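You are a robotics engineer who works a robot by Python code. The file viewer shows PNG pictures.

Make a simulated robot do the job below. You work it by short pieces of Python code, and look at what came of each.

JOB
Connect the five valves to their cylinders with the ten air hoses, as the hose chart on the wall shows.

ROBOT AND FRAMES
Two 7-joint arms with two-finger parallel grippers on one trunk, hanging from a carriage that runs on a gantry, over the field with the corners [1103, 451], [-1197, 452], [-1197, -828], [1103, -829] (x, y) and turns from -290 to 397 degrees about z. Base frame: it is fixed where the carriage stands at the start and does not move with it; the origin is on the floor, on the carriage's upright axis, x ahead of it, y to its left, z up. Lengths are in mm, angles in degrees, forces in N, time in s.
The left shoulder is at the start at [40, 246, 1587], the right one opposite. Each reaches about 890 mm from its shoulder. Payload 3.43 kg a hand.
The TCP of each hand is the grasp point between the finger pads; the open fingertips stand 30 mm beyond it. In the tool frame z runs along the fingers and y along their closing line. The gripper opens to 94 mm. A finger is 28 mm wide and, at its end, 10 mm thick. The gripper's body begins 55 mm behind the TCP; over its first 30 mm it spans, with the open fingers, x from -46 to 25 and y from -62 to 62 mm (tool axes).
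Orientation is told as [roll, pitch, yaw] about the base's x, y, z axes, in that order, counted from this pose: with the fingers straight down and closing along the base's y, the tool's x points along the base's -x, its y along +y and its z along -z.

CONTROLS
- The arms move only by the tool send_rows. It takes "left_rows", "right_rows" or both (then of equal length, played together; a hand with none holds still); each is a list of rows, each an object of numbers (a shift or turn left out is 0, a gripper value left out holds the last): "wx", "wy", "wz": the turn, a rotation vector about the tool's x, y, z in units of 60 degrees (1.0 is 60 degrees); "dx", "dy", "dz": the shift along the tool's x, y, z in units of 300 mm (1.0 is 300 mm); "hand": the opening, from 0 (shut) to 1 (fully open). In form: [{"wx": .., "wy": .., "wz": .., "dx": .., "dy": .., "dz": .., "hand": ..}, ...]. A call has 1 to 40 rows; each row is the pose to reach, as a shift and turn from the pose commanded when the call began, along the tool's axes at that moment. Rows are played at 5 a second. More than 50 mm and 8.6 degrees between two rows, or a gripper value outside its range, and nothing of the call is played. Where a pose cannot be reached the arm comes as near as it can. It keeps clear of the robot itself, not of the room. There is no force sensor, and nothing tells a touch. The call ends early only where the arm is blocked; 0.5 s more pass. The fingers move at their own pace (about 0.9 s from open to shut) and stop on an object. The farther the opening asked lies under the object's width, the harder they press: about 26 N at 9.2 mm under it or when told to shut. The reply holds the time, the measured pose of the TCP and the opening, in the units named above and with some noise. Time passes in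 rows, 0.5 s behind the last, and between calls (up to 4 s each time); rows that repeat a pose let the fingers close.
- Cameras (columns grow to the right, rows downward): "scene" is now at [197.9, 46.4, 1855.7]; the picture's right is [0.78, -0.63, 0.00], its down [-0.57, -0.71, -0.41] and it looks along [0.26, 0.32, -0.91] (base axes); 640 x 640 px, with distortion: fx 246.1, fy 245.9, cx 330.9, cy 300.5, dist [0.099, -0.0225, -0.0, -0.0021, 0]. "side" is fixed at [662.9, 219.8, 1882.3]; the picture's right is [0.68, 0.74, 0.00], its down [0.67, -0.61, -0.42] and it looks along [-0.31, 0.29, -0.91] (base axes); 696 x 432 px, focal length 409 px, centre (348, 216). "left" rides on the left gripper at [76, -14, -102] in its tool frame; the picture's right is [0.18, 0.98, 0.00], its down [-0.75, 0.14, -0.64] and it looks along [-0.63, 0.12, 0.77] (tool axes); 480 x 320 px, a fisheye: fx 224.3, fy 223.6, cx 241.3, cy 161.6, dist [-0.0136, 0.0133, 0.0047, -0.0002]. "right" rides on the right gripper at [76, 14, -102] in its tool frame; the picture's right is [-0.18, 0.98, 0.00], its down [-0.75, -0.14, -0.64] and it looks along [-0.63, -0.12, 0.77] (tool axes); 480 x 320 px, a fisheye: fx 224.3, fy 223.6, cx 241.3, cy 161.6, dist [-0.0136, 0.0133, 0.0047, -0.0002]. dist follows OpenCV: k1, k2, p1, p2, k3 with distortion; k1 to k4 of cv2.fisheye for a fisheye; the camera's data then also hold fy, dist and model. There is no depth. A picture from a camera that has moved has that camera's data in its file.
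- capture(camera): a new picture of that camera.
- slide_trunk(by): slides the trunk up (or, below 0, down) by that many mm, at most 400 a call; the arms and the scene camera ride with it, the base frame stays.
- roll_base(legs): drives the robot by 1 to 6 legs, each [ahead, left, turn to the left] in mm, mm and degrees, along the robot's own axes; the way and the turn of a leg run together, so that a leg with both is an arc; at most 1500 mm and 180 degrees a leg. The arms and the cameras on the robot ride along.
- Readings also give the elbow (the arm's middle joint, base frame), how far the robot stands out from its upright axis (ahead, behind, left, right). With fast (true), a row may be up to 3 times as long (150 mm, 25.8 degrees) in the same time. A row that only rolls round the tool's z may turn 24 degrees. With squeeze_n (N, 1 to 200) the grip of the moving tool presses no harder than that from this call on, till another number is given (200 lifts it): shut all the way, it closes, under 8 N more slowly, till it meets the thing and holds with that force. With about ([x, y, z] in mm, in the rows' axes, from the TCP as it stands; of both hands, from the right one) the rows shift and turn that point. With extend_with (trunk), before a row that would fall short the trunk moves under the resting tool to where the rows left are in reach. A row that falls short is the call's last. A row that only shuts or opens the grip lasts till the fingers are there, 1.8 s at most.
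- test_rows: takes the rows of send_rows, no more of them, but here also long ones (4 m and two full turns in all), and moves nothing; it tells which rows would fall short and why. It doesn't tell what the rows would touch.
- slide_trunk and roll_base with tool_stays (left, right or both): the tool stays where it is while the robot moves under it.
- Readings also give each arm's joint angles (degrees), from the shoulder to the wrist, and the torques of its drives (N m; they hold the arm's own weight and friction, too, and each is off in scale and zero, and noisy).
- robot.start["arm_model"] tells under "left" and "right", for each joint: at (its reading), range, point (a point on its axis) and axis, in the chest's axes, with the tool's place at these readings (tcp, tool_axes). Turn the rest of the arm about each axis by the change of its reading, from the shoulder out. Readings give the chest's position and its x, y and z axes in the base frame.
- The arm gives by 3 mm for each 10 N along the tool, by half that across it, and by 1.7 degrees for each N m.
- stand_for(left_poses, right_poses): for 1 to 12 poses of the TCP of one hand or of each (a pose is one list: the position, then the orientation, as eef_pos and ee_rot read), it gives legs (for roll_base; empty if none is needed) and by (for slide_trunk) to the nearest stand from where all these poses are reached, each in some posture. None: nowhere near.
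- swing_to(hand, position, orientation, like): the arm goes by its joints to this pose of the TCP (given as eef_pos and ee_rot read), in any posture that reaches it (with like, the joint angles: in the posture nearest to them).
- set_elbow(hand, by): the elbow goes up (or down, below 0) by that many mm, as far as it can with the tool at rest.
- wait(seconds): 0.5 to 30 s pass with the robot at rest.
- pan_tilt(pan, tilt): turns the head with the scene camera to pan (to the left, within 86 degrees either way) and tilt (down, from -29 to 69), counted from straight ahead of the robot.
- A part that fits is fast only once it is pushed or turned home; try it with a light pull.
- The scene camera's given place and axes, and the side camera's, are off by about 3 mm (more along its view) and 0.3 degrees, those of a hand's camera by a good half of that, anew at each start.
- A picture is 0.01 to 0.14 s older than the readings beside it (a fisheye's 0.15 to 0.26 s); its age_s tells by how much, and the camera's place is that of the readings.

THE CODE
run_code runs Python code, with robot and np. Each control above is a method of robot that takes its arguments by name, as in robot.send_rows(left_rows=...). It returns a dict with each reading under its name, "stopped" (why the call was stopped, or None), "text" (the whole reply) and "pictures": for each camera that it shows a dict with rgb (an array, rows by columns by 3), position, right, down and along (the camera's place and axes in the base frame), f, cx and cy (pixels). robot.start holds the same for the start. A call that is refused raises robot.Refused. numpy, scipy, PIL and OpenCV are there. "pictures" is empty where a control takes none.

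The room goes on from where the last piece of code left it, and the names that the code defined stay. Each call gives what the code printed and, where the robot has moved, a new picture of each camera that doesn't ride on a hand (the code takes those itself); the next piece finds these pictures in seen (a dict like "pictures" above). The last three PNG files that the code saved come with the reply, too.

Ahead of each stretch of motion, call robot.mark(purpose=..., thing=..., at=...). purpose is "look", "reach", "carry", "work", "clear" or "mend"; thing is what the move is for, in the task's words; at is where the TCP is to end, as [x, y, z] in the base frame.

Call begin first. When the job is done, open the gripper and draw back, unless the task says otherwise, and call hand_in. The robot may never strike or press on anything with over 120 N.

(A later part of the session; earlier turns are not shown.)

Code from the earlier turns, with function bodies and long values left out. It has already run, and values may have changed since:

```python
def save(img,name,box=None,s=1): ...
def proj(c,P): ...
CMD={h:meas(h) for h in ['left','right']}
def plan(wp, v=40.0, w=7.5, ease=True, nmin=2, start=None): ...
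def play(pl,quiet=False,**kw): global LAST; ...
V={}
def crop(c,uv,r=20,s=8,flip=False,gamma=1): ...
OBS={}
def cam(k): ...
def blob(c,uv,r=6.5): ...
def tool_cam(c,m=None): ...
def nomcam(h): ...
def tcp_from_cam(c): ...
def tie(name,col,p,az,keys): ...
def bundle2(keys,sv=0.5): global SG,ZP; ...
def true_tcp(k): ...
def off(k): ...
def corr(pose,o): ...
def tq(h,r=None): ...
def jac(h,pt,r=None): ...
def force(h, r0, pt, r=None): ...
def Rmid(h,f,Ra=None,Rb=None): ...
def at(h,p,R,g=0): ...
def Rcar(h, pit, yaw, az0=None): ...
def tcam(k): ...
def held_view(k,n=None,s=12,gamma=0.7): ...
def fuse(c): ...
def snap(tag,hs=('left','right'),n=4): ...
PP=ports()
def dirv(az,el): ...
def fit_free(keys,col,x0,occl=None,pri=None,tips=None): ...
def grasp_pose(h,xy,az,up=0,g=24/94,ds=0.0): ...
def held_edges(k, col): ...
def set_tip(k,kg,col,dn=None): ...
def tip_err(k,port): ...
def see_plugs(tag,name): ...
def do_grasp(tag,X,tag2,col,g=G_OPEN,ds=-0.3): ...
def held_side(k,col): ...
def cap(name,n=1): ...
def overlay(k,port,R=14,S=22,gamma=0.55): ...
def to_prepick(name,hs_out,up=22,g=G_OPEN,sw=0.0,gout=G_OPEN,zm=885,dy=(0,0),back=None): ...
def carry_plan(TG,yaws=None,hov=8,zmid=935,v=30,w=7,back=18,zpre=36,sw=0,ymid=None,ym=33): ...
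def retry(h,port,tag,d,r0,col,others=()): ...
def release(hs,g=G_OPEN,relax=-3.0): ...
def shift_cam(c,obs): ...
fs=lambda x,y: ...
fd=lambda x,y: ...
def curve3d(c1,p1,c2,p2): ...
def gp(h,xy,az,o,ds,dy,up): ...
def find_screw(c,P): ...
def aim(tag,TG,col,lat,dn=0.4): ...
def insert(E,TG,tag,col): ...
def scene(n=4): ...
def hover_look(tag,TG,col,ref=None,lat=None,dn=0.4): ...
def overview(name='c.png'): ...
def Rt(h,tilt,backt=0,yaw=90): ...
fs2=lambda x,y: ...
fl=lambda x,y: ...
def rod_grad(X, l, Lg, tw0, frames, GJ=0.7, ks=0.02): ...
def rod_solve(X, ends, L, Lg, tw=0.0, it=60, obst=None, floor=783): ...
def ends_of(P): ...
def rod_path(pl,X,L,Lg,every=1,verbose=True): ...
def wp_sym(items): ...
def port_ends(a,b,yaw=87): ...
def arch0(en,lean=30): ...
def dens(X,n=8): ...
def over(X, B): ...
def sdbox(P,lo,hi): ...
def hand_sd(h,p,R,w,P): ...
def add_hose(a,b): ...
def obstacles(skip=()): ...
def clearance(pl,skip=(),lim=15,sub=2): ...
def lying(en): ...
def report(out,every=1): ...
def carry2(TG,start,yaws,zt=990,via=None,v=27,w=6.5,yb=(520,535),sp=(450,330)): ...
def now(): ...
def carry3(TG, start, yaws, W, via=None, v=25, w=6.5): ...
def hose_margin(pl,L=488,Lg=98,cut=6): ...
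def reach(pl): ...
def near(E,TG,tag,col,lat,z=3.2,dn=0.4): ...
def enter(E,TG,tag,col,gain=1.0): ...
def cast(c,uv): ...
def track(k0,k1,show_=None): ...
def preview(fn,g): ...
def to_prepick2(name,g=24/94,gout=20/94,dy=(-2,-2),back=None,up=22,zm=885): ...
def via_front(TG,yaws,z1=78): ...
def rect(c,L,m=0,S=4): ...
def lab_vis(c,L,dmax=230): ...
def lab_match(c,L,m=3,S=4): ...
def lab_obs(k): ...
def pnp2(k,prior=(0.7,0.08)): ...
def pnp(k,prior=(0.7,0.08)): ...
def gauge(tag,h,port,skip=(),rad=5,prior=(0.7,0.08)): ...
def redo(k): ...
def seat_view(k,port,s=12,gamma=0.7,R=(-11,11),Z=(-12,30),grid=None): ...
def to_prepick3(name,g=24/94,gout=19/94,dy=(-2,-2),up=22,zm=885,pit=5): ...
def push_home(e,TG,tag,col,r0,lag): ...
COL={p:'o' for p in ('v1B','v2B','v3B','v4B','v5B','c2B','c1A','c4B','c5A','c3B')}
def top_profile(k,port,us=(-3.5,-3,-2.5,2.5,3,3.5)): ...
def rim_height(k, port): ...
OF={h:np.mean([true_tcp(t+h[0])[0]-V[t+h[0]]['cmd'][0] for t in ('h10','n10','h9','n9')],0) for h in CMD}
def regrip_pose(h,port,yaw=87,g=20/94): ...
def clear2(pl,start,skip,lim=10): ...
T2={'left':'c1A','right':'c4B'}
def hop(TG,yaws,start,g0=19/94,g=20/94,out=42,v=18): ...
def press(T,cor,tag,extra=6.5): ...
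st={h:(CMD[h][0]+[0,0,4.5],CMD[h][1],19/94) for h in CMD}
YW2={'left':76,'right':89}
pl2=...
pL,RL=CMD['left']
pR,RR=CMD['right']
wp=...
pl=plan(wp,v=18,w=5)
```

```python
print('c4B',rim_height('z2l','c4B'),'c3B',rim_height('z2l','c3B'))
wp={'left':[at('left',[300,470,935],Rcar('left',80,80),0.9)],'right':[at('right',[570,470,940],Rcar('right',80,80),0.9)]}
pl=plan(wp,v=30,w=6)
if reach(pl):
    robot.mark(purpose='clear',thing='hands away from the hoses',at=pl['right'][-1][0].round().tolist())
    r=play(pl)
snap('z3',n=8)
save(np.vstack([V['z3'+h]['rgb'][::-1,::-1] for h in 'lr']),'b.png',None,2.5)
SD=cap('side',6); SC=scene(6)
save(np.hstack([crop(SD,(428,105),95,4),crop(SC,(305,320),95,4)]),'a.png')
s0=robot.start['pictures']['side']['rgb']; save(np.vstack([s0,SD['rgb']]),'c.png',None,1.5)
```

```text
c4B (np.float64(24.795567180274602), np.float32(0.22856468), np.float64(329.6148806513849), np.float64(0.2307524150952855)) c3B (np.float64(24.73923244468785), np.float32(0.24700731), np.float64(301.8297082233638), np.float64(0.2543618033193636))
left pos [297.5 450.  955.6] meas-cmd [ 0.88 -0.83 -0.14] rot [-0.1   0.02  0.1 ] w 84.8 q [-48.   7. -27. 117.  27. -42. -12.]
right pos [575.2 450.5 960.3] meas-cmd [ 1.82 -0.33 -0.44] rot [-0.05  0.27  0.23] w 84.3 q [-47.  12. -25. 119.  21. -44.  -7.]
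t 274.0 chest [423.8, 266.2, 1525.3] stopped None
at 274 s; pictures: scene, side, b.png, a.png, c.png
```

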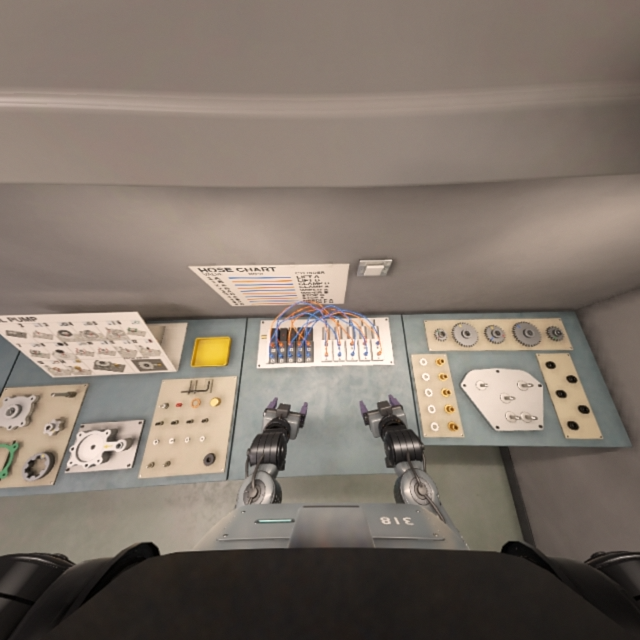

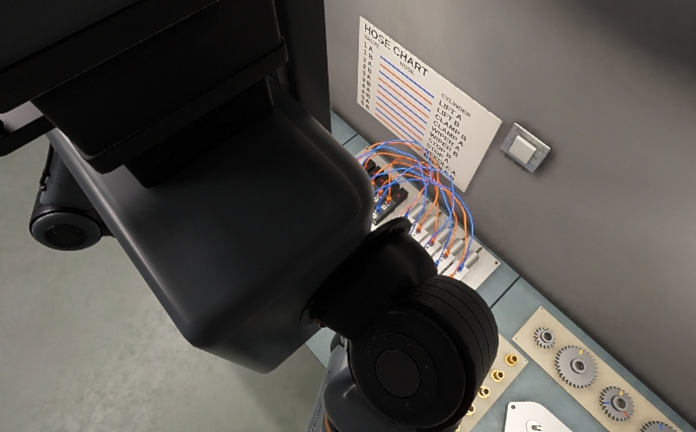

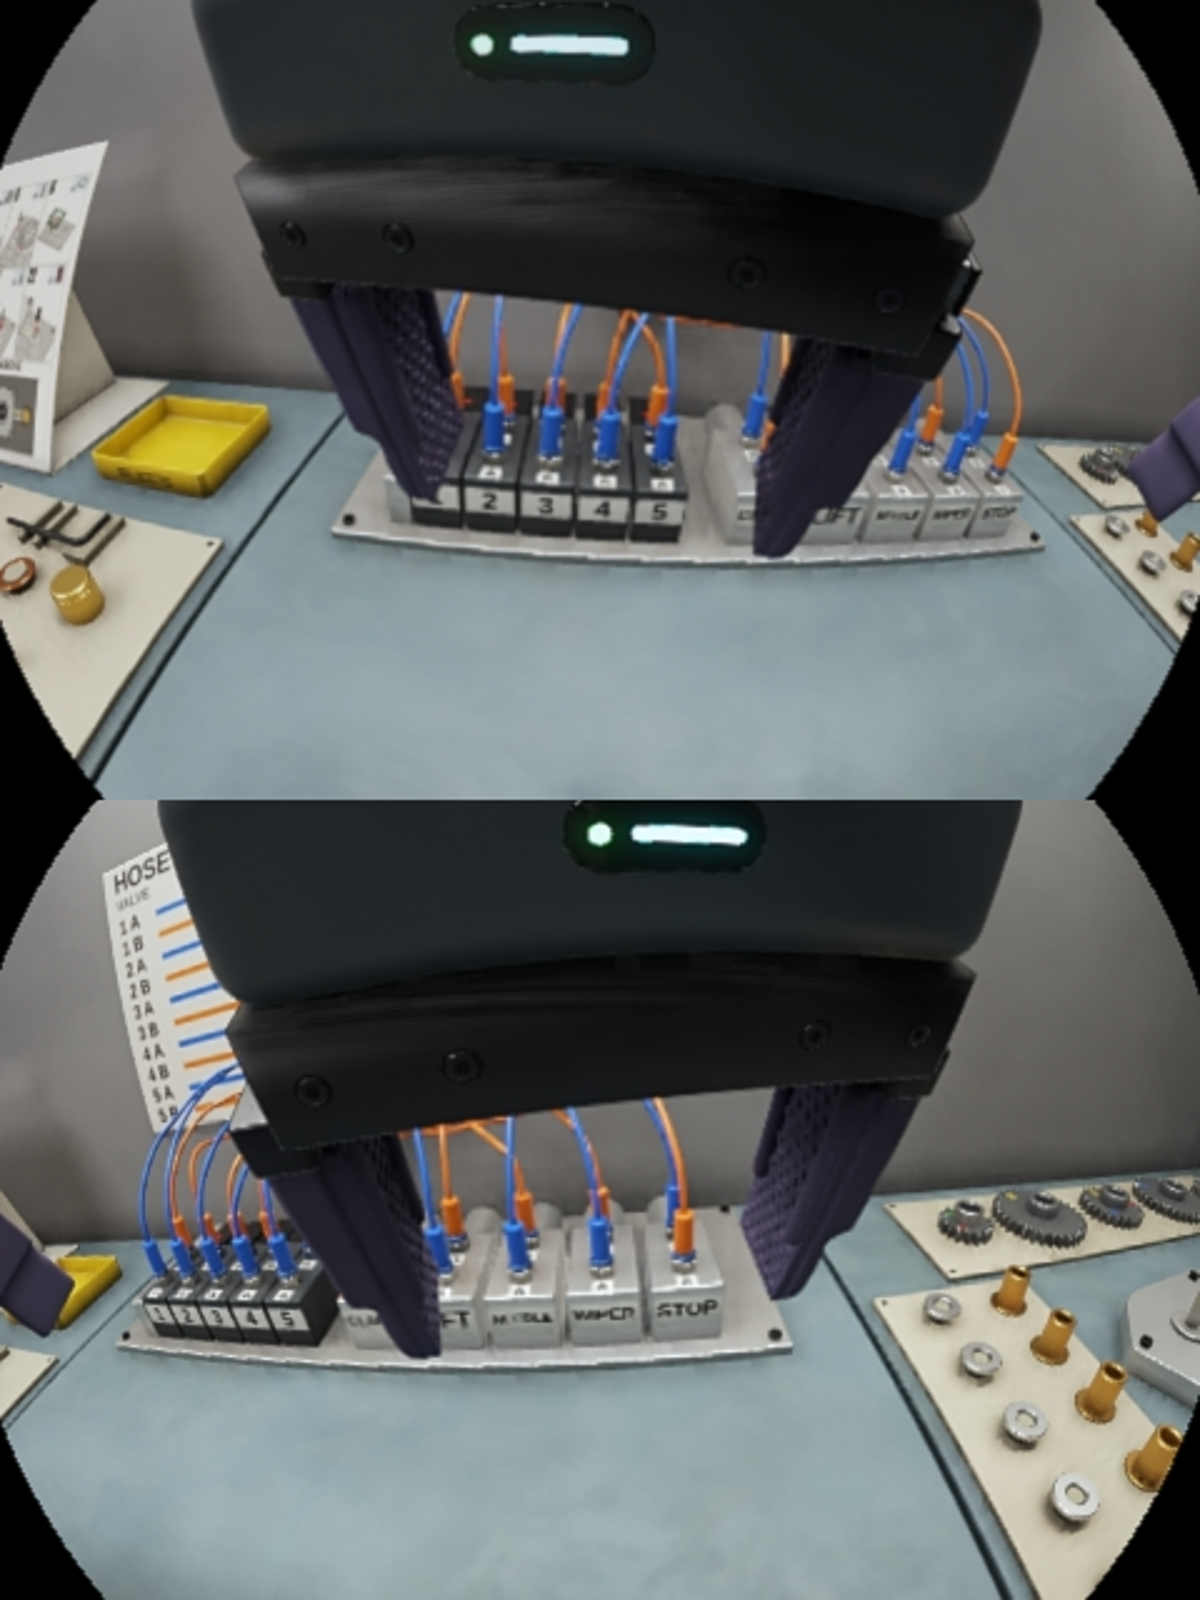

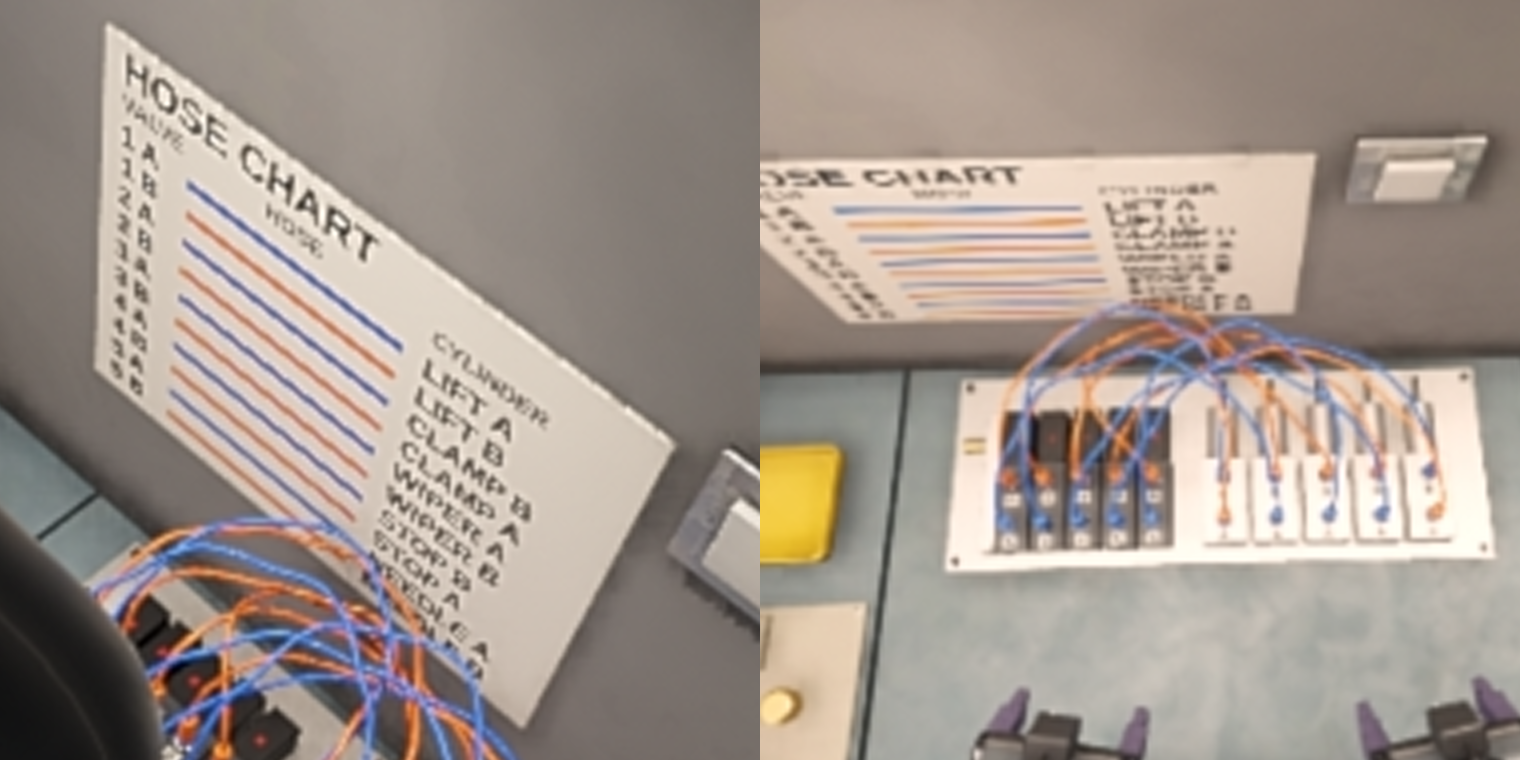

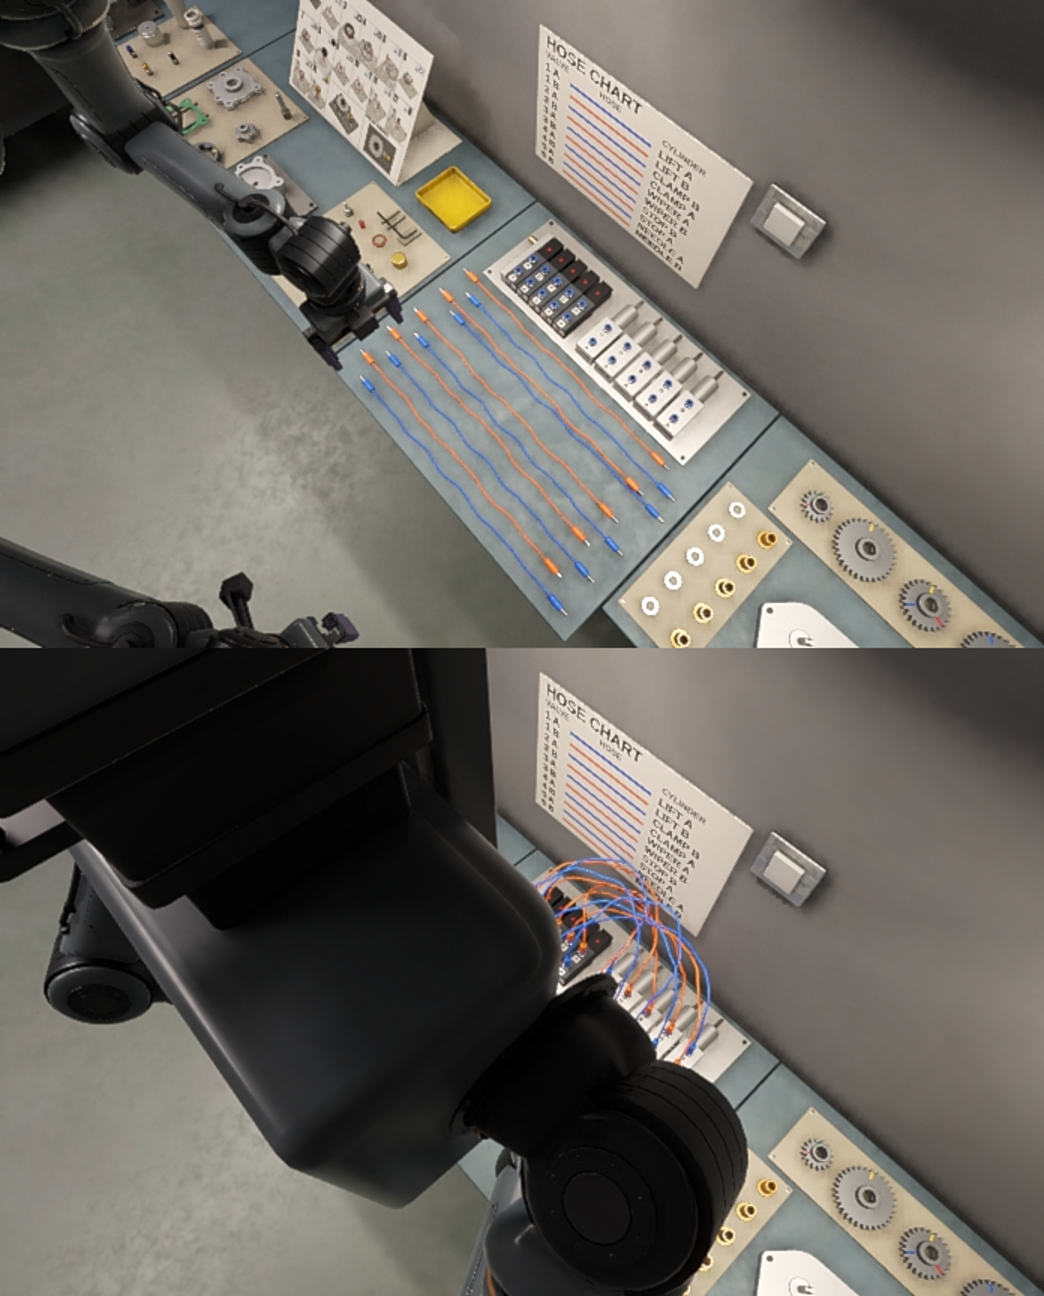

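Request:
hand_in()

```text
Handed in.
```

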